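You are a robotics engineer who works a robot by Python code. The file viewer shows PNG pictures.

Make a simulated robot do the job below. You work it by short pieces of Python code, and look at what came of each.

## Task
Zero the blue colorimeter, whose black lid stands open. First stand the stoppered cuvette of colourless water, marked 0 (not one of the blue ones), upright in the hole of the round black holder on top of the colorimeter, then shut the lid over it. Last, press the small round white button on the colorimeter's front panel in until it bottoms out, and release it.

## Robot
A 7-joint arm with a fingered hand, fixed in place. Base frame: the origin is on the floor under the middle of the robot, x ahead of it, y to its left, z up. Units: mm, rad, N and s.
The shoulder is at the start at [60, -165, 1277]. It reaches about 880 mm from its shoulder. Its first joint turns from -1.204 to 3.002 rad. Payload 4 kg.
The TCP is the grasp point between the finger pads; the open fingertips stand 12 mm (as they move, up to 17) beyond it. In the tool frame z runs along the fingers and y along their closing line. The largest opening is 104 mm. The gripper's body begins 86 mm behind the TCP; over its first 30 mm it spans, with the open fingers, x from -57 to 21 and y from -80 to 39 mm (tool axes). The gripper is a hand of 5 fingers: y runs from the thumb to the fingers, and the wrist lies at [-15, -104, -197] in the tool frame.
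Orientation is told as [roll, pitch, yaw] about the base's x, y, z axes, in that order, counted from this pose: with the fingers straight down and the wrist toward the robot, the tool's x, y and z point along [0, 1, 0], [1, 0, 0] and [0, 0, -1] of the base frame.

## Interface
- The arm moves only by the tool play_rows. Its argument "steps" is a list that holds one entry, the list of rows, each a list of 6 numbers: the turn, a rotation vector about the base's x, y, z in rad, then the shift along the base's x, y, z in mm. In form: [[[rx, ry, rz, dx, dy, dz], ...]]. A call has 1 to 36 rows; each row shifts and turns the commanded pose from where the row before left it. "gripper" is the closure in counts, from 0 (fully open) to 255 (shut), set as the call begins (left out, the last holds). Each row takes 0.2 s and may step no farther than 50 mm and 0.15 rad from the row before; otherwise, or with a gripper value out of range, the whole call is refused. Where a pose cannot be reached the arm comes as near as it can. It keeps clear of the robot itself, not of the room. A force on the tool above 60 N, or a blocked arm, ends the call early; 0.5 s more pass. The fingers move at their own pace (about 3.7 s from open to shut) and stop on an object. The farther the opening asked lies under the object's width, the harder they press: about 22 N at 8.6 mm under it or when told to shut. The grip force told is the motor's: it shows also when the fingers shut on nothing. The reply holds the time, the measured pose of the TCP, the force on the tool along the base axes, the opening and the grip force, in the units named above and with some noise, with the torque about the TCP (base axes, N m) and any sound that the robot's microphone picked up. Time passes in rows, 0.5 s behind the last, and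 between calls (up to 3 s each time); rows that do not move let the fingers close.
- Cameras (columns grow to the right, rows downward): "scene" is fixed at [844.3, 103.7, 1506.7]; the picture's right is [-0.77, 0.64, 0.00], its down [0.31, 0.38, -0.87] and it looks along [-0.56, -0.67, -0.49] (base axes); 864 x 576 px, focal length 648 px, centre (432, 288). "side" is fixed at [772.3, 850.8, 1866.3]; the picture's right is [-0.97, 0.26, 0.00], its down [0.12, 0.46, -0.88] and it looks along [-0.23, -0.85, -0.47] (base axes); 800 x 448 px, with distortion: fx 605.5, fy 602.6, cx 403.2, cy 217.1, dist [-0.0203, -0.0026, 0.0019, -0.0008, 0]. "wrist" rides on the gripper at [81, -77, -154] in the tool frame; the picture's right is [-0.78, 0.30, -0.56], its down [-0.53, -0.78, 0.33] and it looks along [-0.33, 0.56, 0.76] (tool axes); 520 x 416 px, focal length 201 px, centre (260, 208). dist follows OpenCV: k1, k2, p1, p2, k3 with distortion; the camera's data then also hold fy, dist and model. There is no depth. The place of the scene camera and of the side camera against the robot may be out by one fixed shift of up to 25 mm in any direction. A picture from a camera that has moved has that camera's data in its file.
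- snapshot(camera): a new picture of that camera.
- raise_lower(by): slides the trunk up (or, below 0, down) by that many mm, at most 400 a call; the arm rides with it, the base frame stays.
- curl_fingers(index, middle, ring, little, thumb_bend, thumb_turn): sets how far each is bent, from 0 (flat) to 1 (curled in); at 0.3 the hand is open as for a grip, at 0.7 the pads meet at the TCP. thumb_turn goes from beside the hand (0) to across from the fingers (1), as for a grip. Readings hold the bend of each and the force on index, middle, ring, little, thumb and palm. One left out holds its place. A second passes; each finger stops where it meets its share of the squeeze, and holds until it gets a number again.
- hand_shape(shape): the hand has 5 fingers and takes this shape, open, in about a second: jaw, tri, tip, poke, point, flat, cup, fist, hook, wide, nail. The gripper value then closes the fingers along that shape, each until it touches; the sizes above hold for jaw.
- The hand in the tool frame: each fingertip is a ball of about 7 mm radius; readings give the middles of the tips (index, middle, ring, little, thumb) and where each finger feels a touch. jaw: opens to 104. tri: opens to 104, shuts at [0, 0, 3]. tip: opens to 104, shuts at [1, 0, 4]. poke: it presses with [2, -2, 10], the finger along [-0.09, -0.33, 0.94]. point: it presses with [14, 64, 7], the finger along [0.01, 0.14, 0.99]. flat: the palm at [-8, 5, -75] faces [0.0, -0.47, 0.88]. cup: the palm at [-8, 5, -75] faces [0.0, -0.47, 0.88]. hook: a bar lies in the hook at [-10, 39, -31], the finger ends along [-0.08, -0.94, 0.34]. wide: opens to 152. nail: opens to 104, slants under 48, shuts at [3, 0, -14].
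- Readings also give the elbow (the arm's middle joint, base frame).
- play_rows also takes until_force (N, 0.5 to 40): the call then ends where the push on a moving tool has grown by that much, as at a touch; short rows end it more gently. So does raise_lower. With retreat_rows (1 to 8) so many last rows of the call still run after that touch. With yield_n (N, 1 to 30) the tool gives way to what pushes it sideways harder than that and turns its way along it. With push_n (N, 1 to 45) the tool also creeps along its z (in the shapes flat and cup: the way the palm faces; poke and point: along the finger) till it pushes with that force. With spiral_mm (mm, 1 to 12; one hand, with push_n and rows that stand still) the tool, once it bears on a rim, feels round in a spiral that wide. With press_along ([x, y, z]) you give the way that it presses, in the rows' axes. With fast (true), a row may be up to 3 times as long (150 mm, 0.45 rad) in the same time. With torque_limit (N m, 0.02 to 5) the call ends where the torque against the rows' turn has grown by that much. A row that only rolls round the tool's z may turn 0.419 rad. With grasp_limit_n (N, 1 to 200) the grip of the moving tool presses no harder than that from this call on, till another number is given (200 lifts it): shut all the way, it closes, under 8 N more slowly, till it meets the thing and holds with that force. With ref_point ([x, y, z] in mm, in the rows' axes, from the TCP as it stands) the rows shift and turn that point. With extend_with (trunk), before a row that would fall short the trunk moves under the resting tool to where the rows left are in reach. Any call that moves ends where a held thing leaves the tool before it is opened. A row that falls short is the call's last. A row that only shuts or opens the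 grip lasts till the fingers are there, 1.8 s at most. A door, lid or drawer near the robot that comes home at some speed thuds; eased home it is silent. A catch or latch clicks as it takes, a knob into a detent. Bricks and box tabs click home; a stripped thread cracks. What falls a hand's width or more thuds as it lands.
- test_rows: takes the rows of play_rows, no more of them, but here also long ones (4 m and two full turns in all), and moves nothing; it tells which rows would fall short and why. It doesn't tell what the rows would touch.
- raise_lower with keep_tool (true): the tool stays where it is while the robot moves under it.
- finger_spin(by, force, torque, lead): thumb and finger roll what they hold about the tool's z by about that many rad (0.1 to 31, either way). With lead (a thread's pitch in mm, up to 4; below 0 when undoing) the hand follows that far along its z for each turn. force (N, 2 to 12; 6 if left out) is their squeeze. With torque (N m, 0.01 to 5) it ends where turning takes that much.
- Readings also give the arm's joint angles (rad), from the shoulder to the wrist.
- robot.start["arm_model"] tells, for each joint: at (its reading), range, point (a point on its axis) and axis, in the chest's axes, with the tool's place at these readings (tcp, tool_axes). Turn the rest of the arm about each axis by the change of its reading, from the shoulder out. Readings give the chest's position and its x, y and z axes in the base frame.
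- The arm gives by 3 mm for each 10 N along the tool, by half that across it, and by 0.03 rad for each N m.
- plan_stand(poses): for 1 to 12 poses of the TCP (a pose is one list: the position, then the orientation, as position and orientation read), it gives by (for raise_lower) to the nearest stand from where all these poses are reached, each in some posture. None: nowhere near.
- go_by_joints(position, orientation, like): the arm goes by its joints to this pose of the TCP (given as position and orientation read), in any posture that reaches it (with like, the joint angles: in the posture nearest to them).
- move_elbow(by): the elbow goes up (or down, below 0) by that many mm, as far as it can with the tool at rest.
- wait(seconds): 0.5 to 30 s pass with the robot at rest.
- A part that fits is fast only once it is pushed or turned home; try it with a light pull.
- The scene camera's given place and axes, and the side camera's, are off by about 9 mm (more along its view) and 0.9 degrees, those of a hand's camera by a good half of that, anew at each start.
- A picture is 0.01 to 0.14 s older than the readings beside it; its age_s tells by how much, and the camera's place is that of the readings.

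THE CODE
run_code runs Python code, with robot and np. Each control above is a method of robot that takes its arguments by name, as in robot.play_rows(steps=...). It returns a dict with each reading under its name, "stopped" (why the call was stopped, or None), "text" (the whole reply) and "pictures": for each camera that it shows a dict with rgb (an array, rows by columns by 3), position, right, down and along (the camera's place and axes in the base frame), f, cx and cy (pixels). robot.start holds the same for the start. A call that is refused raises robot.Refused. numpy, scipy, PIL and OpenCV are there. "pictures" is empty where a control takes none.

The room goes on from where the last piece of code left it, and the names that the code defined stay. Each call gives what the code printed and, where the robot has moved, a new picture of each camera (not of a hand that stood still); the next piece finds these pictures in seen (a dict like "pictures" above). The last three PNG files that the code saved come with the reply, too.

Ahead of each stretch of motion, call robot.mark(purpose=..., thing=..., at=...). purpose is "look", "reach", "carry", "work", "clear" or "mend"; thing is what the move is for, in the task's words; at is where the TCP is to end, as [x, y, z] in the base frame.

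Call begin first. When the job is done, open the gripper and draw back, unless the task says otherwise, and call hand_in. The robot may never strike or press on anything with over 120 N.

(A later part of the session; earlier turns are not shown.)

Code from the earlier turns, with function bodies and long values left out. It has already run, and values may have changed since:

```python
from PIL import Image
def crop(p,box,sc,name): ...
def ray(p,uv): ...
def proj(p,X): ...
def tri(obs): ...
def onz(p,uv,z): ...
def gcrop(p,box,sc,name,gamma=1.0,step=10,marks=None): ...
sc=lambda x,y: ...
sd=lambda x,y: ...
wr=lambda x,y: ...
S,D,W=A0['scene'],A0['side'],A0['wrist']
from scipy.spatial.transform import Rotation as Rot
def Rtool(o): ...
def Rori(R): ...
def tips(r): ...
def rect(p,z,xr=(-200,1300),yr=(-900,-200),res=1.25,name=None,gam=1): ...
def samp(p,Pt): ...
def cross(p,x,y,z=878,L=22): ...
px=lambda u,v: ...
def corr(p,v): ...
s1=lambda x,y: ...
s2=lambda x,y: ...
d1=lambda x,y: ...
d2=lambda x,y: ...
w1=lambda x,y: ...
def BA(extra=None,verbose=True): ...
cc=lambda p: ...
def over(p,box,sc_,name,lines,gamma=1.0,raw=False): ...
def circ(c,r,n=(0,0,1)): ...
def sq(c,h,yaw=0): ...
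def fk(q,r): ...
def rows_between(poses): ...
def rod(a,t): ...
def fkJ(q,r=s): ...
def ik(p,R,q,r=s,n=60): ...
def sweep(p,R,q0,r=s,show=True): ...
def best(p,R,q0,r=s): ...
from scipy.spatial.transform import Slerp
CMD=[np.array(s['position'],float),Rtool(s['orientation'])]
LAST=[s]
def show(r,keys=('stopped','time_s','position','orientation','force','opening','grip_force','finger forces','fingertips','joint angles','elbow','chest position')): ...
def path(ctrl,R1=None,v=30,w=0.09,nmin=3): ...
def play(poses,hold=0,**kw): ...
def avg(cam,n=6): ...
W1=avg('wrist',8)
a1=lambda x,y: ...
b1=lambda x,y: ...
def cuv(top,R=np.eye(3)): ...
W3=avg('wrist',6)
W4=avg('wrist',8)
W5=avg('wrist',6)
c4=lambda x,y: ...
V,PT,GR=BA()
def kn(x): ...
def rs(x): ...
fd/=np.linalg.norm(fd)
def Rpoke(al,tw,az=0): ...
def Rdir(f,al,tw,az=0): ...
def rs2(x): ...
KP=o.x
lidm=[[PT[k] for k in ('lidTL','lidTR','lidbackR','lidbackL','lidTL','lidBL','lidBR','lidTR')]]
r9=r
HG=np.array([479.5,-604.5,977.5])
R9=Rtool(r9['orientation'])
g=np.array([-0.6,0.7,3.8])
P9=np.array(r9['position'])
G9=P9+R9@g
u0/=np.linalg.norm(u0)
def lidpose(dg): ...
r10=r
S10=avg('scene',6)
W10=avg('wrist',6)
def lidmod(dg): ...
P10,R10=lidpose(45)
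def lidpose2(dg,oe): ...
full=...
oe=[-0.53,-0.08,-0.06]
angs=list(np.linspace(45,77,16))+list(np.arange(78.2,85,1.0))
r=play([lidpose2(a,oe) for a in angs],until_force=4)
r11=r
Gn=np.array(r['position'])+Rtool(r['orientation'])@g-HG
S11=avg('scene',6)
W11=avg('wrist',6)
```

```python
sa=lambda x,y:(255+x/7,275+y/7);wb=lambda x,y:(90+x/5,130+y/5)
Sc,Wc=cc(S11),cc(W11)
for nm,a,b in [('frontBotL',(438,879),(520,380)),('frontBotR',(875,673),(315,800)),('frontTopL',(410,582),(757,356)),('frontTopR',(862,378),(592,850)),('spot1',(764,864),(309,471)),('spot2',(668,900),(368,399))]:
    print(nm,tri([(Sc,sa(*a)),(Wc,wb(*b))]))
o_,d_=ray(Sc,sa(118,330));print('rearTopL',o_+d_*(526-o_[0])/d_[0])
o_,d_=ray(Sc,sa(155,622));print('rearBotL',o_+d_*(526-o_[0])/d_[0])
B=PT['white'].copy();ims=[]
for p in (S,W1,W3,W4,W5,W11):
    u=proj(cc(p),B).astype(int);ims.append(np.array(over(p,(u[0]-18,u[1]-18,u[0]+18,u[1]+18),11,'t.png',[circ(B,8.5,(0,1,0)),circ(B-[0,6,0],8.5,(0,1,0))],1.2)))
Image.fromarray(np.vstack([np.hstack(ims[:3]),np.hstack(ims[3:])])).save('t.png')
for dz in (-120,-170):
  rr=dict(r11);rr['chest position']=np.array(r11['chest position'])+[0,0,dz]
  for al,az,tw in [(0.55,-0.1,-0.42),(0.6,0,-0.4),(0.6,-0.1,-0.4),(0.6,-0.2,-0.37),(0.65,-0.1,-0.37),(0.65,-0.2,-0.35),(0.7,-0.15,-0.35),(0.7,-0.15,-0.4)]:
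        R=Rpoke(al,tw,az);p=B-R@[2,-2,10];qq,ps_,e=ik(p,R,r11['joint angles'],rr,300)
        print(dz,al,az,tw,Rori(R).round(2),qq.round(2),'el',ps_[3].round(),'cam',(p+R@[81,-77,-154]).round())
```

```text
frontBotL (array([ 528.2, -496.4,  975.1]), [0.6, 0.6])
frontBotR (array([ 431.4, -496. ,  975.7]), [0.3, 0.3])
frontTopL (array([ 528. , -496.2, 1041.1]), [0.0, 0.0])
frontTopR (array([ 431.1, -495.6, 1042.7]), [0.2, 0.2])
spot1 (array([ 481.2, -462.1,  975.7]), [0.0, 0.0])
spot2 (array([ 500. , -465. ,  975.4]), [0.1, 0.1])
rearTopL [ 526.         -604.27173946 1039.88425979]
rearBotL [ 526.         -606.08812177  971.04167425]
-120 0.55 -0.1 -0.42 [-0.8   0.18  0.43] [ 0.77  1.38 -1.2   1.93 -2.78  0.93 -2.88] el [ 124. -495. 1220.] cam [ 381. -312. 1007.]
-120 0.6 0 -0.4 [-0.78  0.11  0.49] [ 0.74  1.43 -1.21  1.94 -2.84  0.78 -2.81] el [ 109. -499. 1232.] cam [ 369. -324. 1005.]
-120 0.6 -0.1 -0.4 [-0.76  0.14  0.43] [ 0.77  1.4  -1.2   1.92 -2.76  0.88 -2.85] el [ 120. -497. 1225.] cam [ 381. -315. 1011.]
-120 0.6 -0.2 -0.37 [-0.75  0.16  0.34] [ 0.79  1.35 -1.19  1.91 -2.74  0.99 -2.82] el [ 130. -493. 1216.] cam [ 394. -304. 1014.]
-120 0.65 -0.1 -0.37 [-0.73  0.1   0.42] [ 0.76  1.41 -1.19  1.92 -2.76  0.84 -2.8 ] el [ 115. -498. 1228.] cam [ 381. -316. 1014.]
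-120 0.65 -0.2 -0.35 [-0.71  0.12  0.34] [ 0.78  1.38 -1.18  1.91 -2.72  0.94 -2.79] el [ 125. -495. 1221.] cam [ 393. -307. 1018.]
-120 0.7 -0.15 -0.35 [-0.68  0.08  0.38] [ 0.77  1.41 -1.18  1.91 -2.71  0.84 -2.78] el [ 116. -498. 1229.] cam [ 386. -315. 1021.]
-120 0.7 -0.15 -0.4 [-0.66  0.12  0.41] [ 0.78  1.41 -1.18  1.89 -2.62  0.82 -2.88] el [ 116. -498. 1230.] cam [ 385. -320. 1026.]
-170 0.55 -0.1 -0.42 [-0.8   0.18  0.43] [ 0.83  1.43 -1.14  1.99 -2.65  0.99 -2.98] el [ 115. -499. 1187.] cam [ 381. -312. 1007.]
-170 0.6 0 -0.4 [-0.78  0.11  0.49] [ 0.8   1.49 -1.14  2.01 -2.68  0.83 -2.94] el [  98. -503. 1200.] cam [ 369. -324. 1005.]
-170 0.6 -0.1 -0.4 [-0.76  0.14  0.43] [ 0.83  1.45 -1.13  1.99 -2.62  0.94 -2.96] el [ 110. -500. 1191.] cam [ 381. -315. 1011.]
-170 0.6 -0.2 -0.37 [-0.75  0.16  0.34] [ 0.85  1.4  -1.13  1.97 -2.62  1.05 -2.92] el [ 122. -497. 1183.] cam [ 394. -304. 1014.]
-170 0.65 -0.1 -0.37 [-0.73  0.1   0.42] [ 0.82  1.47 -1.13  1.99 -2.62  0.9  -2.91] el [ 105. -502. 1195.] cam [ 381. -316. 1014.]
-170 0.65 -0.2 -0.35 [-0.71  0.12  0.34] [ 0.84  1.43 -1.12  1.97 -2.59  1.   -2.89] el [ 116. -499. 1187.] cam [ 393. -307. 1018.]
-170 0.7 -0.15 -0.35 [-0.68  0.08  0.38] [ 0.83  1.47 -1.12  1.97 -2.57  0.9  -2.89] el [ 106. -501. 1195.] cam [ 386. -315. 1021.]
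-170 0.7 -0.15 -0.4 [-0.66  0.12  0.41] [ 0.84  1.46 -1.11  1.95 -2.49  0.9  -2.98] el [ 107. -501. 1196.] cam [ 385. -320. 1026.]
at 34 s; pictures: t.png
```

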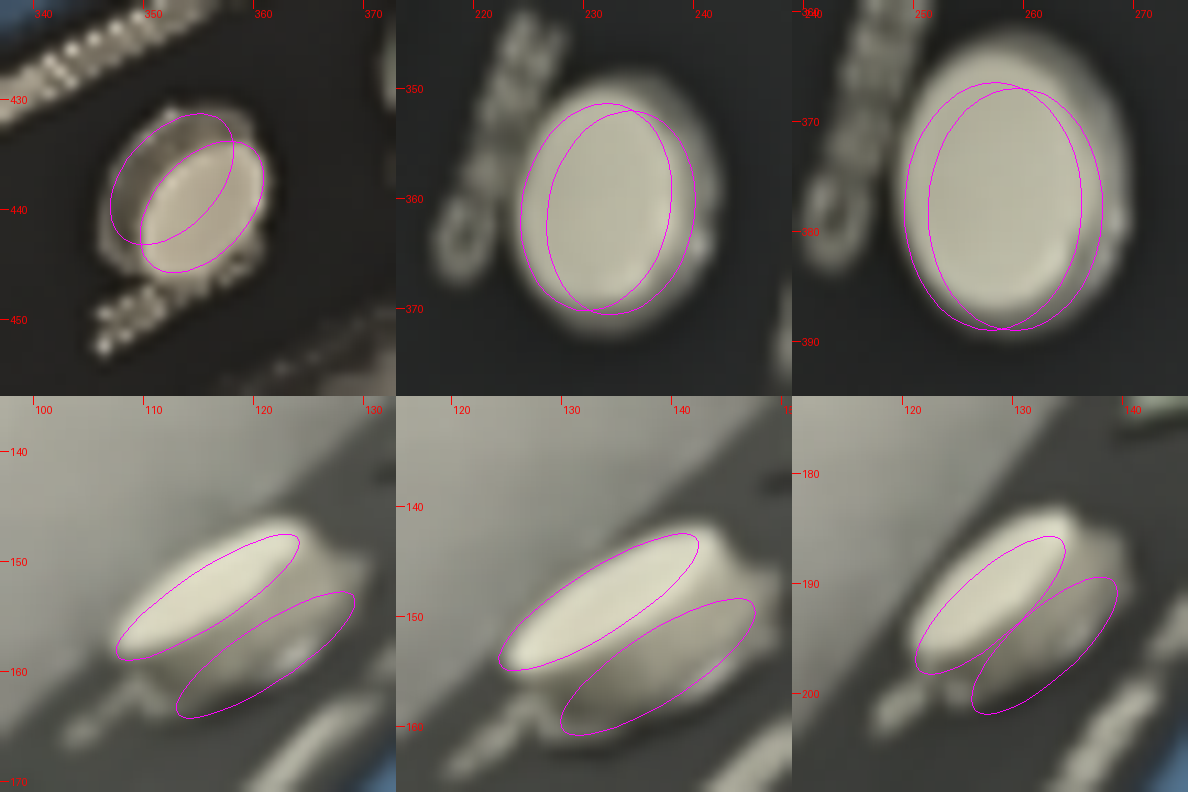

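```python
B=np.array([510.8,-442.5,937.0]);Rb=Rpoke(0.62,-0.38,-0.13);print(Rori(Rb))
ball=np.array([2,-2,10])-7*fd
Pc=B+[0,7,0]-Rb@ball;preb=Pc+[0,18,0];via=preb+[0,0,120]
gx=np.array(np.meshgrid(np.linspace(-58,23,20),np.linspace(-55,41,20),np.linspace(-129,10,40))).reshape(3,-1).T
Xw=preb+gx@Rb.T;print('min z over cuvette row',Xw[np.abs(Xw[:,1]+350)<10][:,2].min(),Pc,via)
CMD[0]=np.array(r11['position']);CMD[1]=Rtool(r11['orientation'])
ps=path([CMD[0]+[2,40,22],via],Rb,v=20,w=0.09)
t=robot.test_rows(steps=[rows_between(ps+[(via+[0,-30,0],Rb)])])['text'];print(t)
assert t.startswith('every')
robot.mark(purpose='clear',thing='knob of the black lid',at=[float(x) for x in via])
r=robot.play_rows(steps=[[[0.]*6]],gripper=160);show(r,('stopped','position','force','opening','finger forces'))
assert r['opening']>30
r=play(ps);show(r,('stopped','position','orientation','force','joint angles'))
robot.mark(purpose='reach',thing='small round white button',at=[float(x) for x in preb])
r=robot.hand_shape(shape='poke');LAST[0]=r;show(r);r12=r;print(tips(r))
```

```text
[-0.74496478  0.13167405  0.39756884]
min z over cuvette row 952.1334982618415 [ 510.88789829 -435.04366854  941.30180344] [ 510.88789829 -417.04366854 1061.30180344]
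every row is in reach
fingertips at the last pose, as now bent (base frame): [[526.0, -444.0, 1057.0], [501.0, -415.0, 1110.0], [505.0, -422.0, 1127.0], [507.0, -427.0, 1139.0], [499.0, -455.0, 1063.0]]
stopped None
position [478.4, -509.0, 1067.7]
force [-0.1, 0.8, -0.4]
opening 40.0
finger forces [0.0, 0.0, 0.0, 0.0, 0.0, 0.0]
  * mean force [0.61, -0.11, 0.37]
  * joints allow a turn about the tool's z of [0.175, -0.349]
cmd [ 510.9 -417.  1061.3] [-0.745  0.132  0.398]
stopped None
position [510.8, -418.4, 1062.4]
orientation [-0.748, 0.133, 0.396]
force [0.1, 1.6, 0.7]
joint angles [0.757, 1.354, -1.18, 1.962, -2.787, 0.972, -2.798]
  * joints allow a turn about the tool's z of [0.0, -0.175]
stopped None
time_s 39.5
position [510.7, -418.3, 1062.6]
orientation [-0.748, 0.133, 0.396]
force [-0.6, 0.1, -0.1]
opening 0.0
grip_force 0.1
finger forces [0.1, 0.1, 0.1, 0.0, 0.1, 0.0]
fingertips [[2.2, 7.1, 4.8], [-8.6, -4.0, -43.0], [-24.1, -6.4, -50.7], [-37.5, -8.8, -55.2], [9.8, 0.2, -38.6]]
joint angles [0.757, 1.354, -1.18, 1.962, -2.789, 0.972, -2.796]
elbow [126.5, -493.4, 1335.2]
chest position [2.0, -6.0, 1396.9]
[[ 517.21639696 -417.36628883 1056.68774543]
 [ 502.76437294 -396.75004738 1100.17107086]
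 [ 504.91267781 -402.49057742 1116.53356153]
 [ 506.84500245 -409.01200045 1129.15525568]
 [ 500.63093013 -386.26629121 1084.01250414]]
at 40 s; pictures: scene, wrist, side
```

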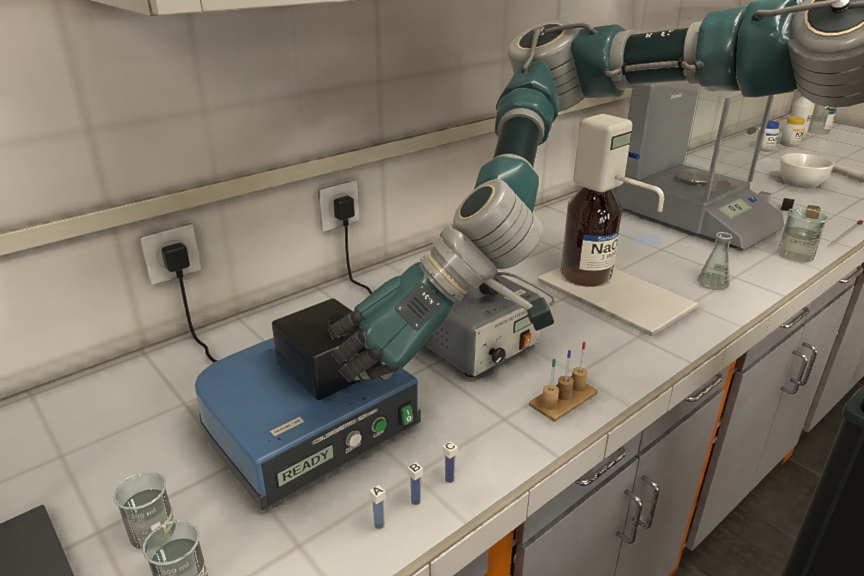

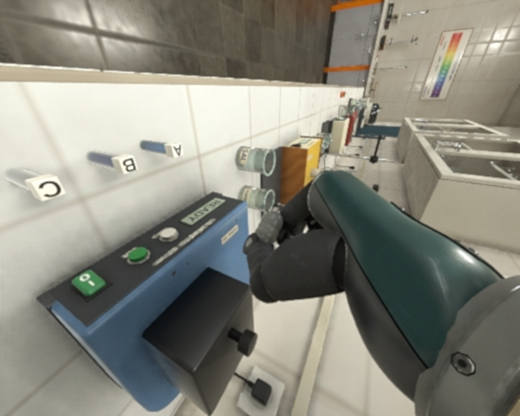

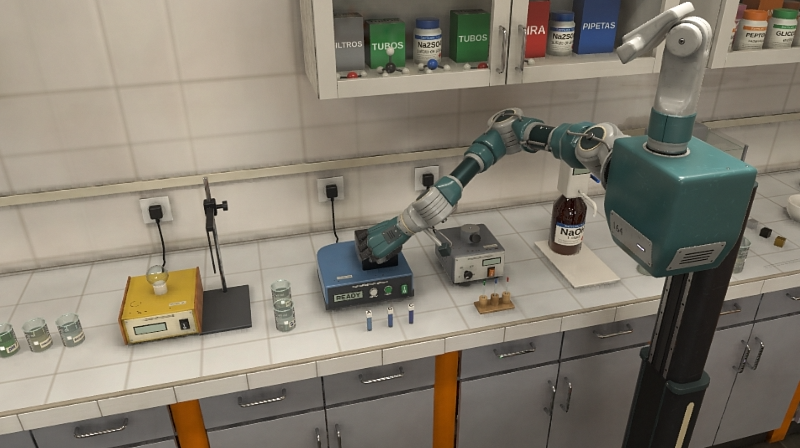

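```python
R12=Rtool(r12['orientation']);Pl=np.array(r12['position'])-[0,0,120];dm=[]
for c,rad in [((10.6,30,-80),13),((8,25,-35),11),((9.8,0,-38.6),8),((11,-20,-48),11),((10,-35,-70),14),((8,-30,-100),16),((8,5,-110),16)]:
    X=Pl+R12@c;d=min(np.linalg.norm(X-PT[k])-rad-9 for k in ('Atop','Btop','Ctop'));dm.append(d);print(X.round(),round(d))
assert min(dm)>12
r=robot.raise_lower(by=-120);LAST[0]=r;show(r);r13=r;T13=tips(r);print(T13[0])
W13=avg('wrist',6);S13=avg('scene',6)
mod=[circ(B,9,(0,1,0)),circ(T13[0],7,T13[0]-W13['position'])]
over(W13,(190,190,310,320),8,'a.png',mod,0.7);over(S13,(310,395,430,500),9,'b.png',mod,0.7);
```

```text
[ 520. -347.  990.] 27
[ 525. -380.  959.] 18
[ 500. -386.  964.] 25
[ 480. -387.  973.] 26
[ 463. -379.  991.] 36
[ 463. -358. 1014.] 48
[ 493. -338. 1016.] 46
stopped None
time_s 41.6
position [511.1, -417.5, 944.4]
orientation [-0.747, 0.132, 0.396]
force [0.5, 0.9, -0.4]
opening 0.0
grip_force 0.1
finger forces [0.0, 0.0, 0.0, 0.1, 0.0, 0.0]
fingertips [[2.5, 1.4, 3.2], [-8.8, -2.8, -46.6], [-25.0, -6.9, -54.6], [-37.1, -7.7, -61.0], [6.5, -3.2, -40.8]]
joint angles [0.77, 1.356, -1.192, 1.962, -2.786, 0.969, -2.794]
elbow [128.0, -494.3, 1217.0]
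chest position [1.0, -4.3, 1277.4]
[ 512.02014629 -417.48369286  940.20439934]
at 42 s; pictures: scene, wrist, side, a.png, b.png
```

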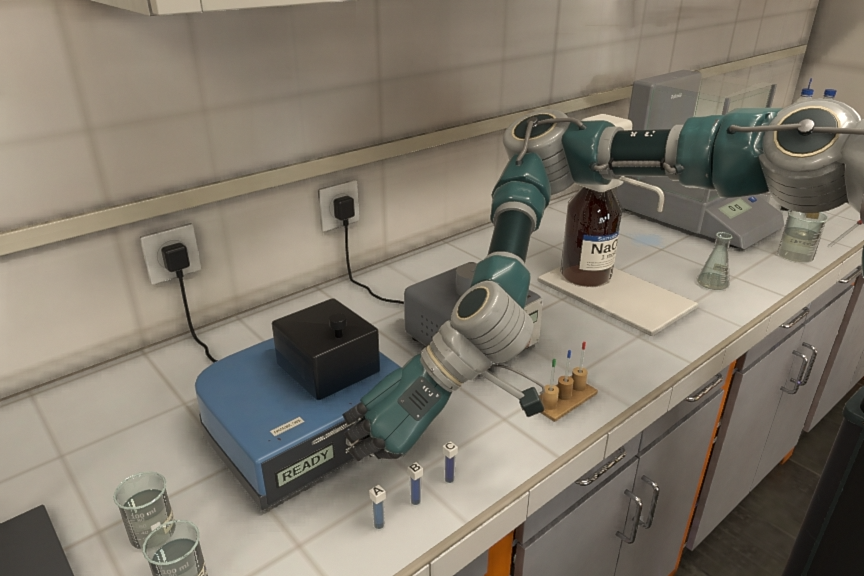

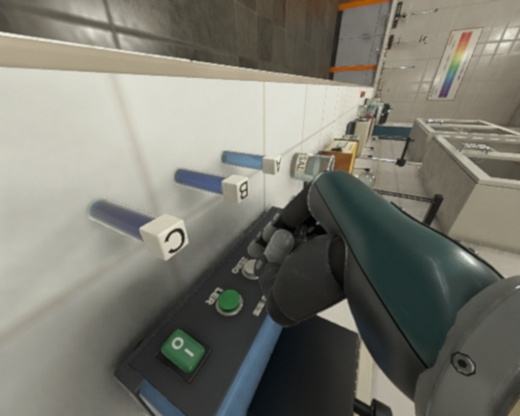

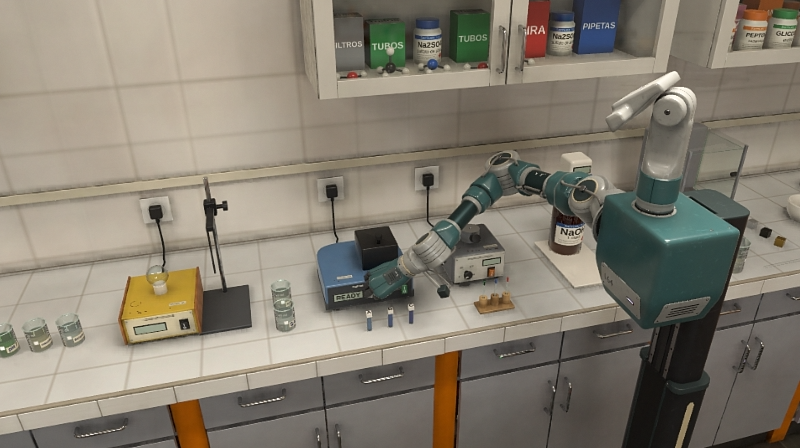

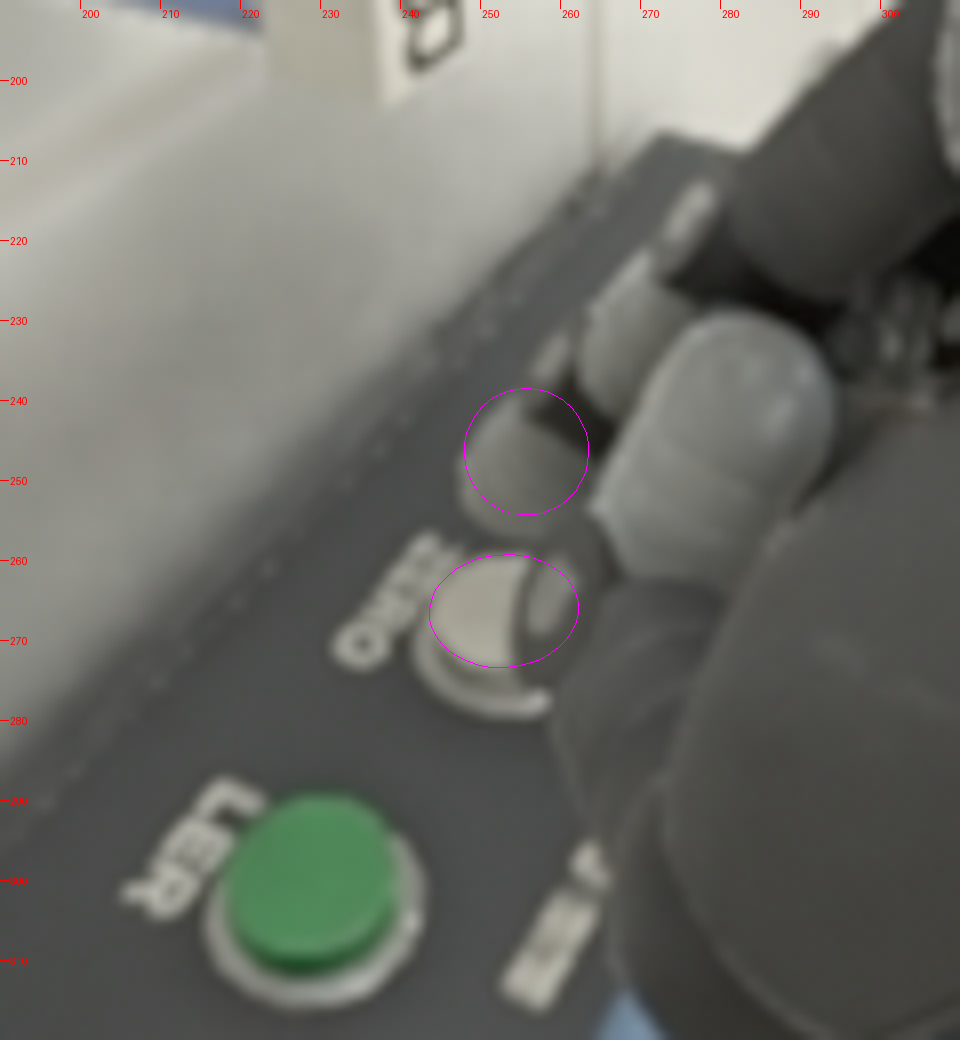

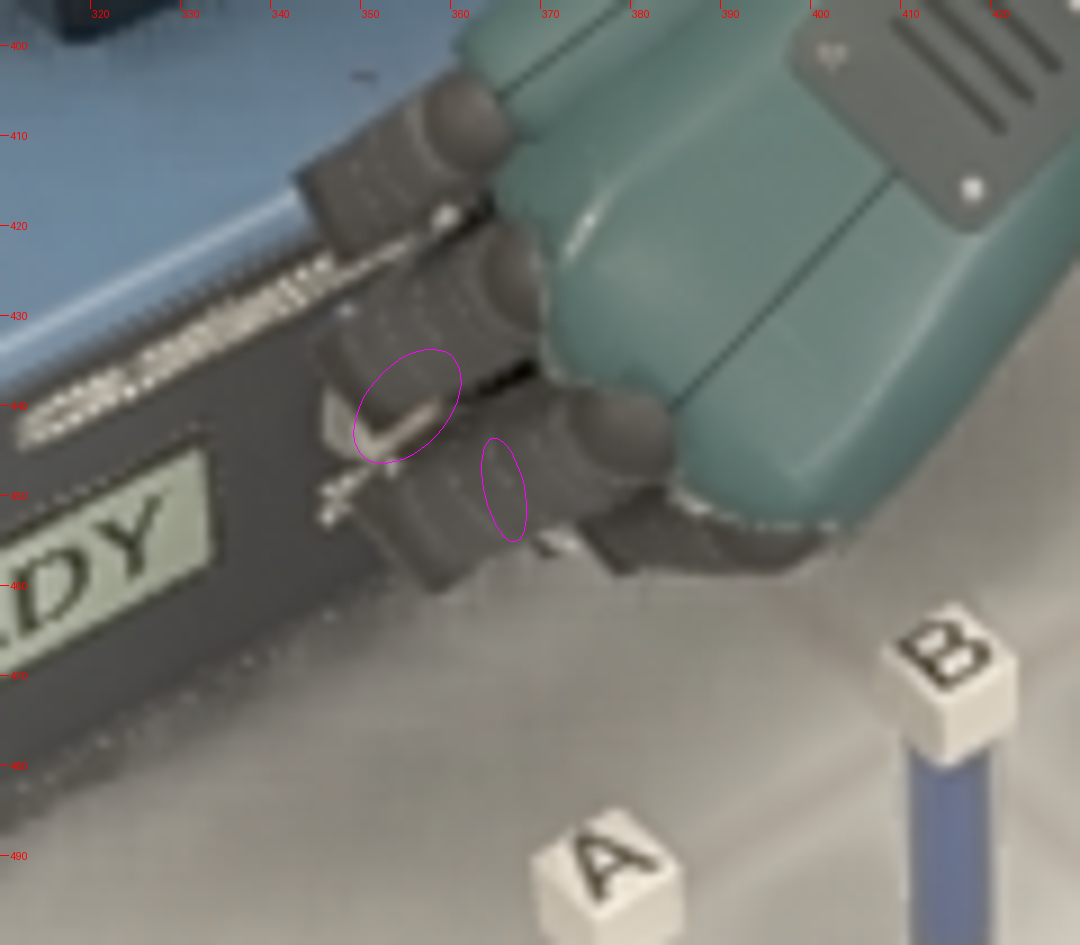

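```python
robot.mark(purpose='work',thing='small round white button, pressed until it bottoms out',at=[511.7,-440.0,941.3])
rows=[[0,0,0,0.2,-2,-1.0],[0,0,0,0.2,-4,-1.3],[0,0,0,0.2,-4.5,-0.8],[0,0,0,0,-3.5,0],[0,0,0,0,-2,0]]+[[0,0,0,0,-1.1,0]]*14
r=robot.play_rows(steps=[rows],until_force=10);LAST[0]=r;show(r);r14=r;T14=tips(r);print(T14[0])
W14=avg('wrist',4);S14=avg('scene',4)
mod=[circ(B,9,(0,1,0))]
over(W14,(190,190,310,320),8,'a.png',mod,0.7);over(S14,(265,395,385,500),9,'b.png',mod,0.7);
```

```text
stopped stopped in row 17: the force on the tool changed by as much as was asked; the commanded pose now lies on the row's line, as far along as the tool got
time_s 45.4
position [510.5, -437.6, 939.3]
orientation [-0.736, 0.131, 0.404]
force [-0.4, 3.9, 0.4]
opening 0.0
grip_force 0.0
finger forces [3.8, 0.0, 0.0, 0.0, 0.0, 0.1]
fingertips [[2.0, 0.1, 2.6], [-8.8, -2.8, -46.6], [-25.0, -6.9, -54.6], [-37.1, -7.7, -61.0], [6.5, -3.2, -40.8]]
joint angles [0.759, 1.386, -1.19, 1.918, -2.761, 0.885, -2.817]
elbow [122.2, -495.4, 1221.3]
chest position [1.2, -3.8, 1277.3]
  * touch [[-3.3, 2.8, 10.3], None, None, None, None]
  * joints allow a turn about the tool's z of [0.0, 0.0]
  * heard click
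  * stopped in row 17 the force on the tool changed by as much as was asked; the commanded pose now lies on the row's line, as far along as the tool got
[ 510.30188037 -437.97087235  936.04527999]
at 45 s; pictures: scene, wrist, side, a.png, b.png
```

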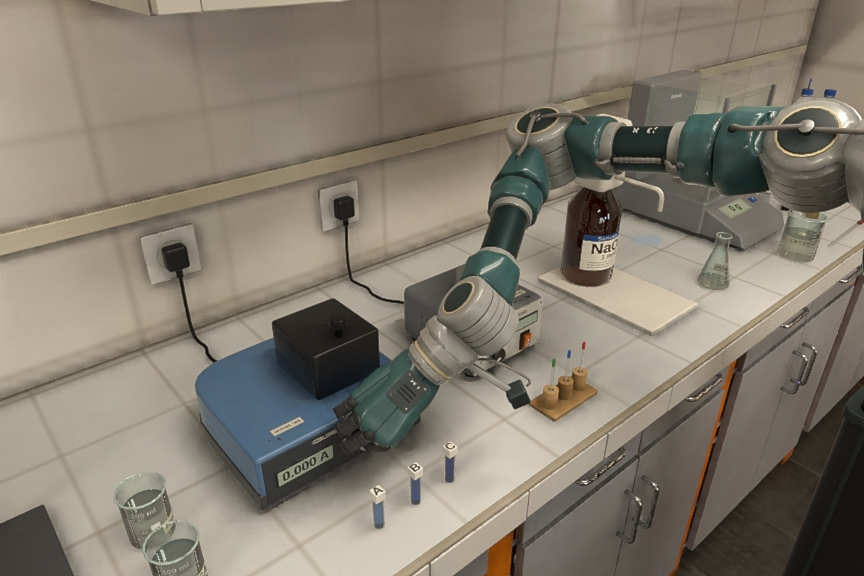

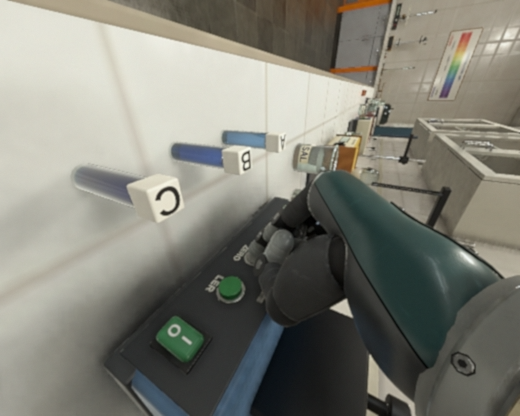

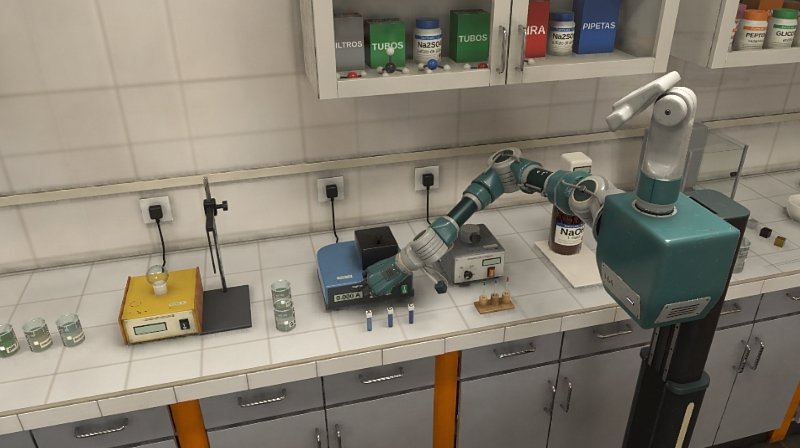

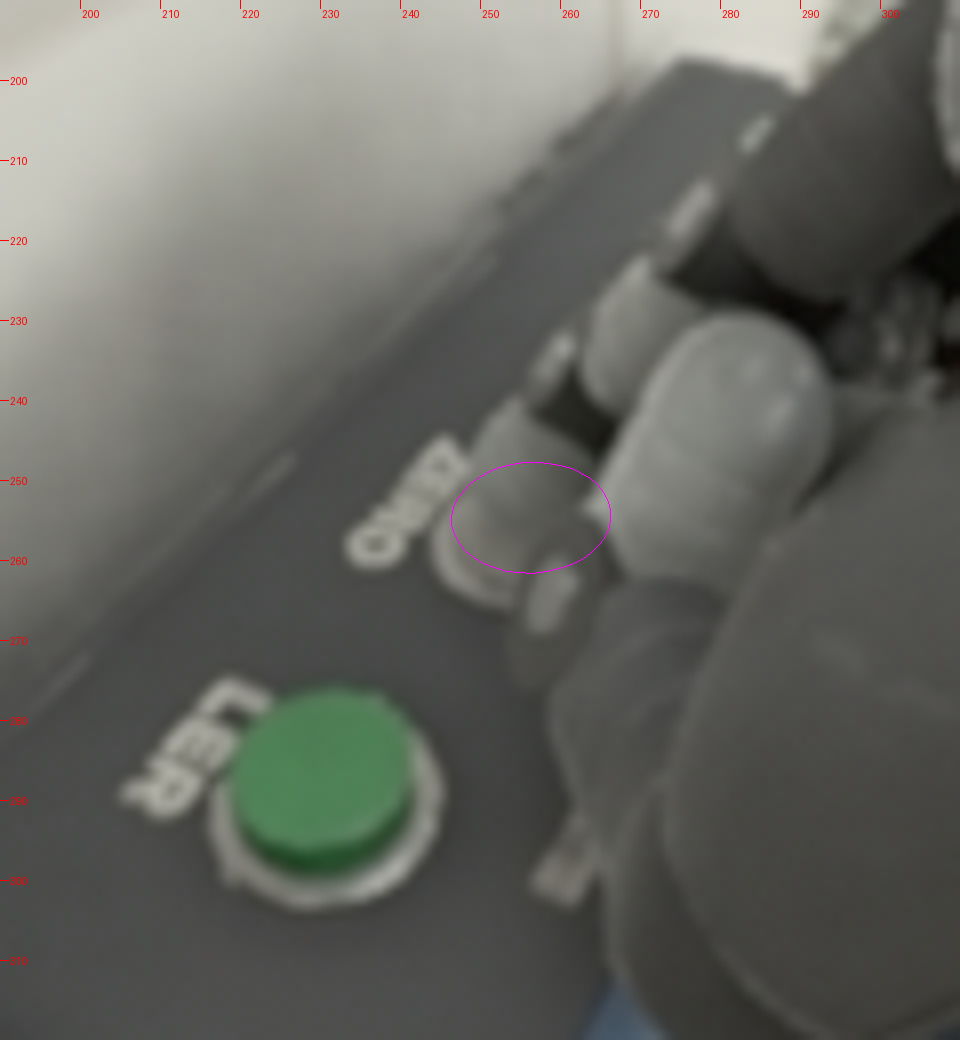

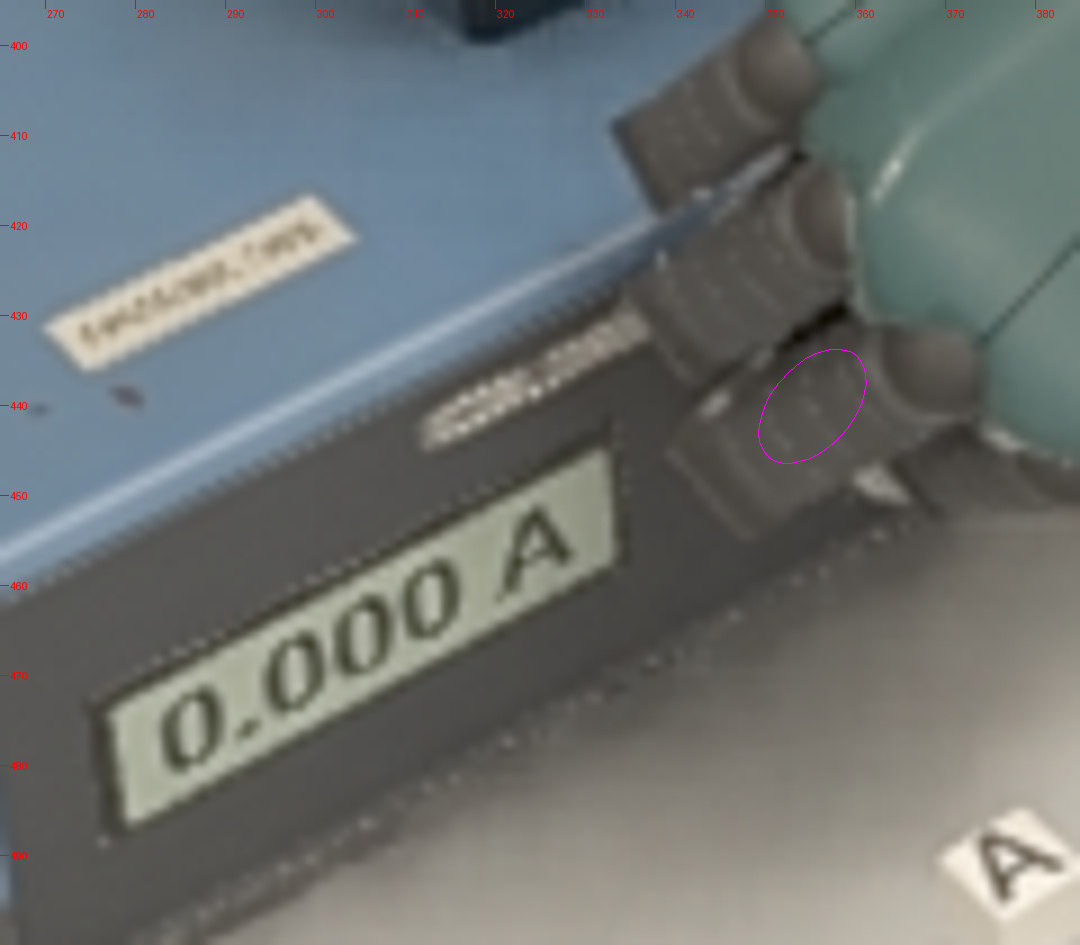

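```python
CMD[0]=np.array(r14['position']);CMD[1]=Rtool(r14['orientation']);p0=CMD[0].copy()
end=p0+[-5,65,215]
ps=path([p0+[0,22,4],p0+[0,24,70],end],Rtool([-0.55,0.03,0.2]),v=28)
t=robot.test_rows(steps=[rows_between(ps)])['text'];print(t);assert t.startswith('every')
robot.mark(purpose='clear',thing='small round white button, released',at=[float(x) for x in end])
r=play(ps);show(r,('stopped','position','orientation','force'))
if not r['stopped']:
    r=robot.hand_shape(shape='jaw');show(r,('stopped','position','opening','force','finger forces'))
S15=avg('scene',6)
gcrop(S15,(185,285,475,545),4,'a.png',0.75,step=20)
dif=np.abs(S15['f32']/S15['f32'].mean()-S['f32']/S['f32'].mean()).mean(-1)
Image.fromarray(np.clip(dif*500,0,255).astype(np.uint8)).save('b.png')
```

```text
every row is in reach
fingertips at the last pose, as now bent (base frame): [[507.0, -374.0, 1151.0], [502.0, -357.0, 1199.0], [500.0, -367.0, 1215.0], [501.0, -374.0, 1226.0], [499.0, -348.0, 1186.0]]
cmd [ 505.5 -372.6 1154.3] [-0.55  0.03  0.2 ]
stopped None
position [505.9, -375.7, 1155.4]
orientation [-0.556, 0.036, 0.189]
force [-0.5, 0.1, -0.8]
  * joints allow a turn about the tool's z of [0.873, 0.0]
stopped None
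position [505.5, -374.5, 1155.2]
opening 94.9
force [-0.1, 0.8, 0.7]
finger forces [0.1, 0.0, 0.0, 0.1, 0.1, 0.0]
at 50 s; pictures: scene, wrist, side, a.png, b.png
```

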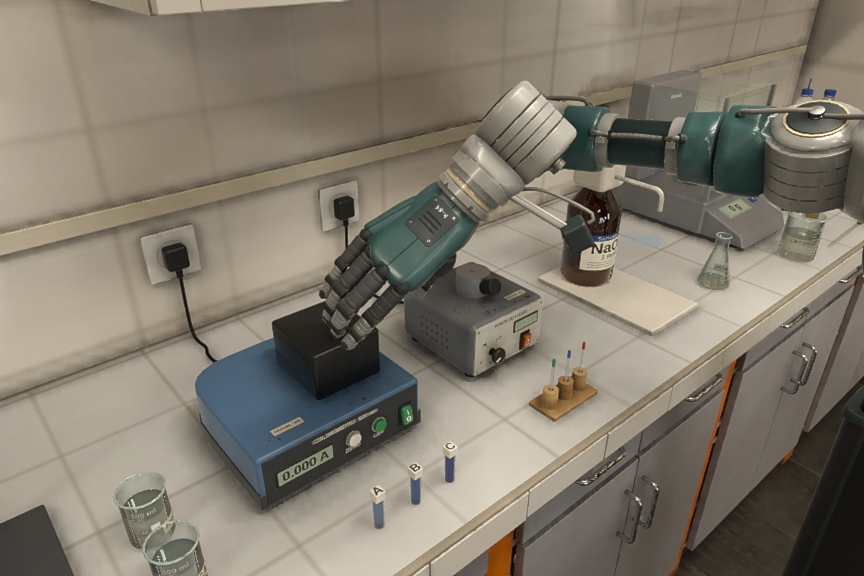

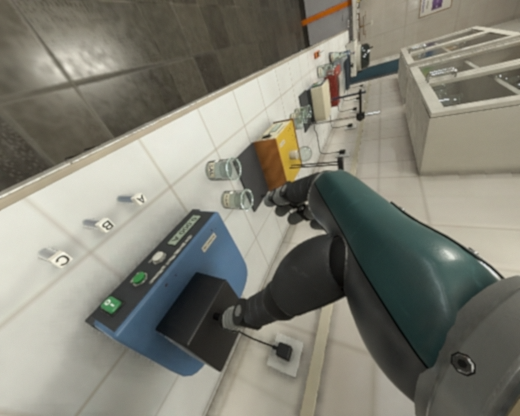

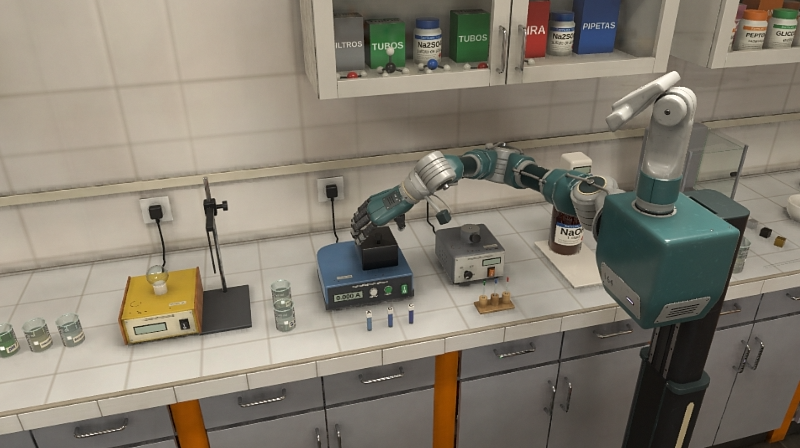

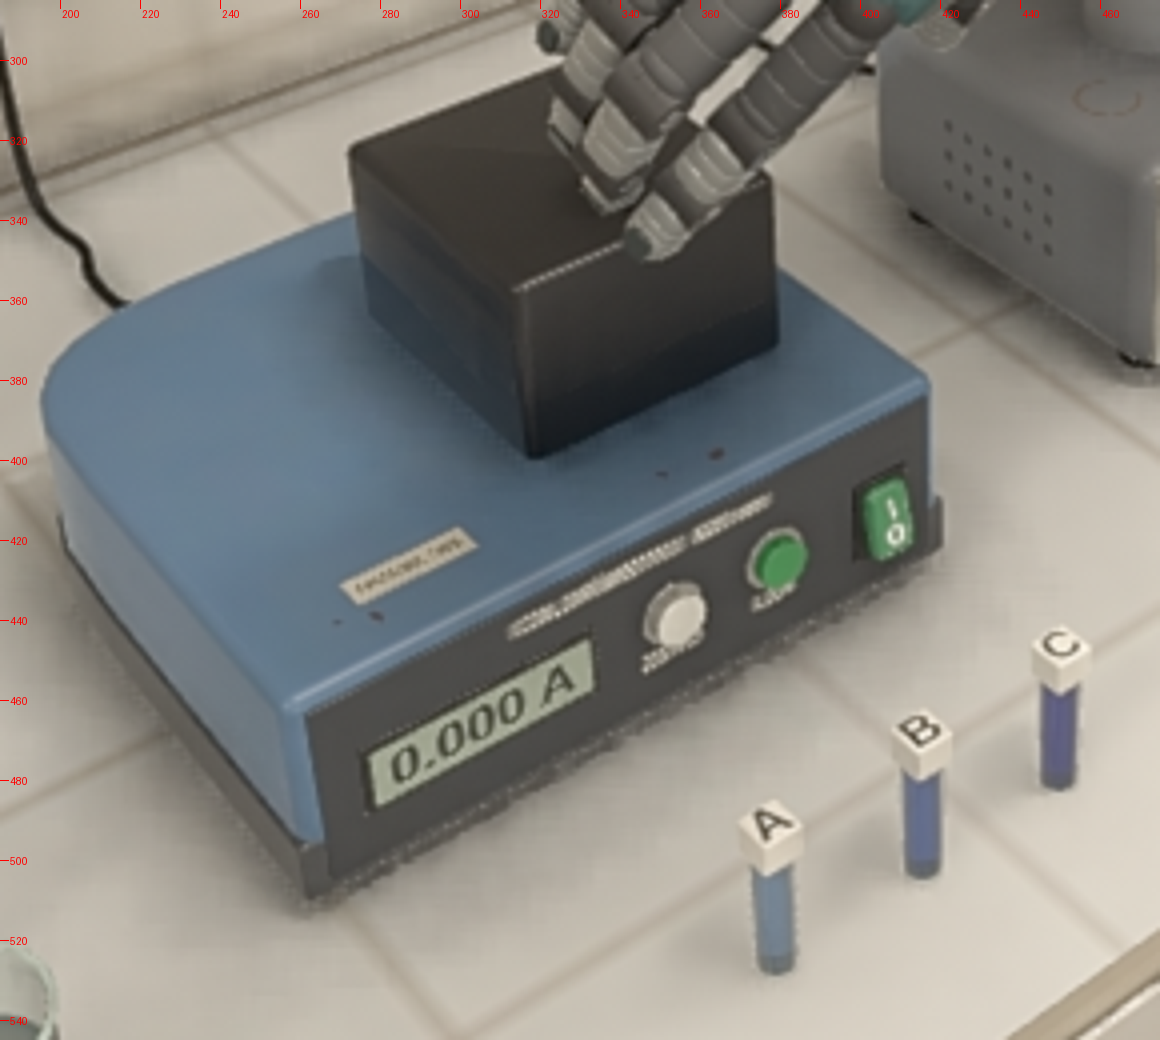

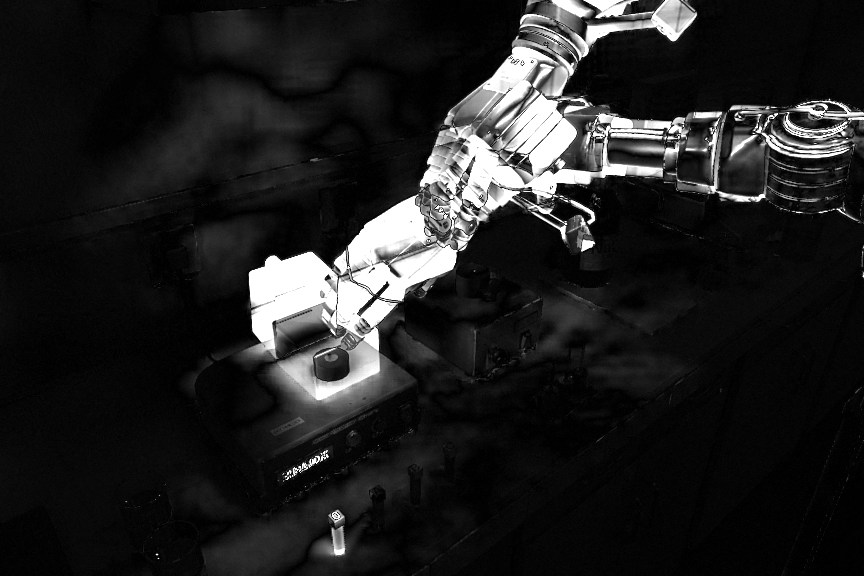

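Request:
hand_in()

```text
Handed in.
```

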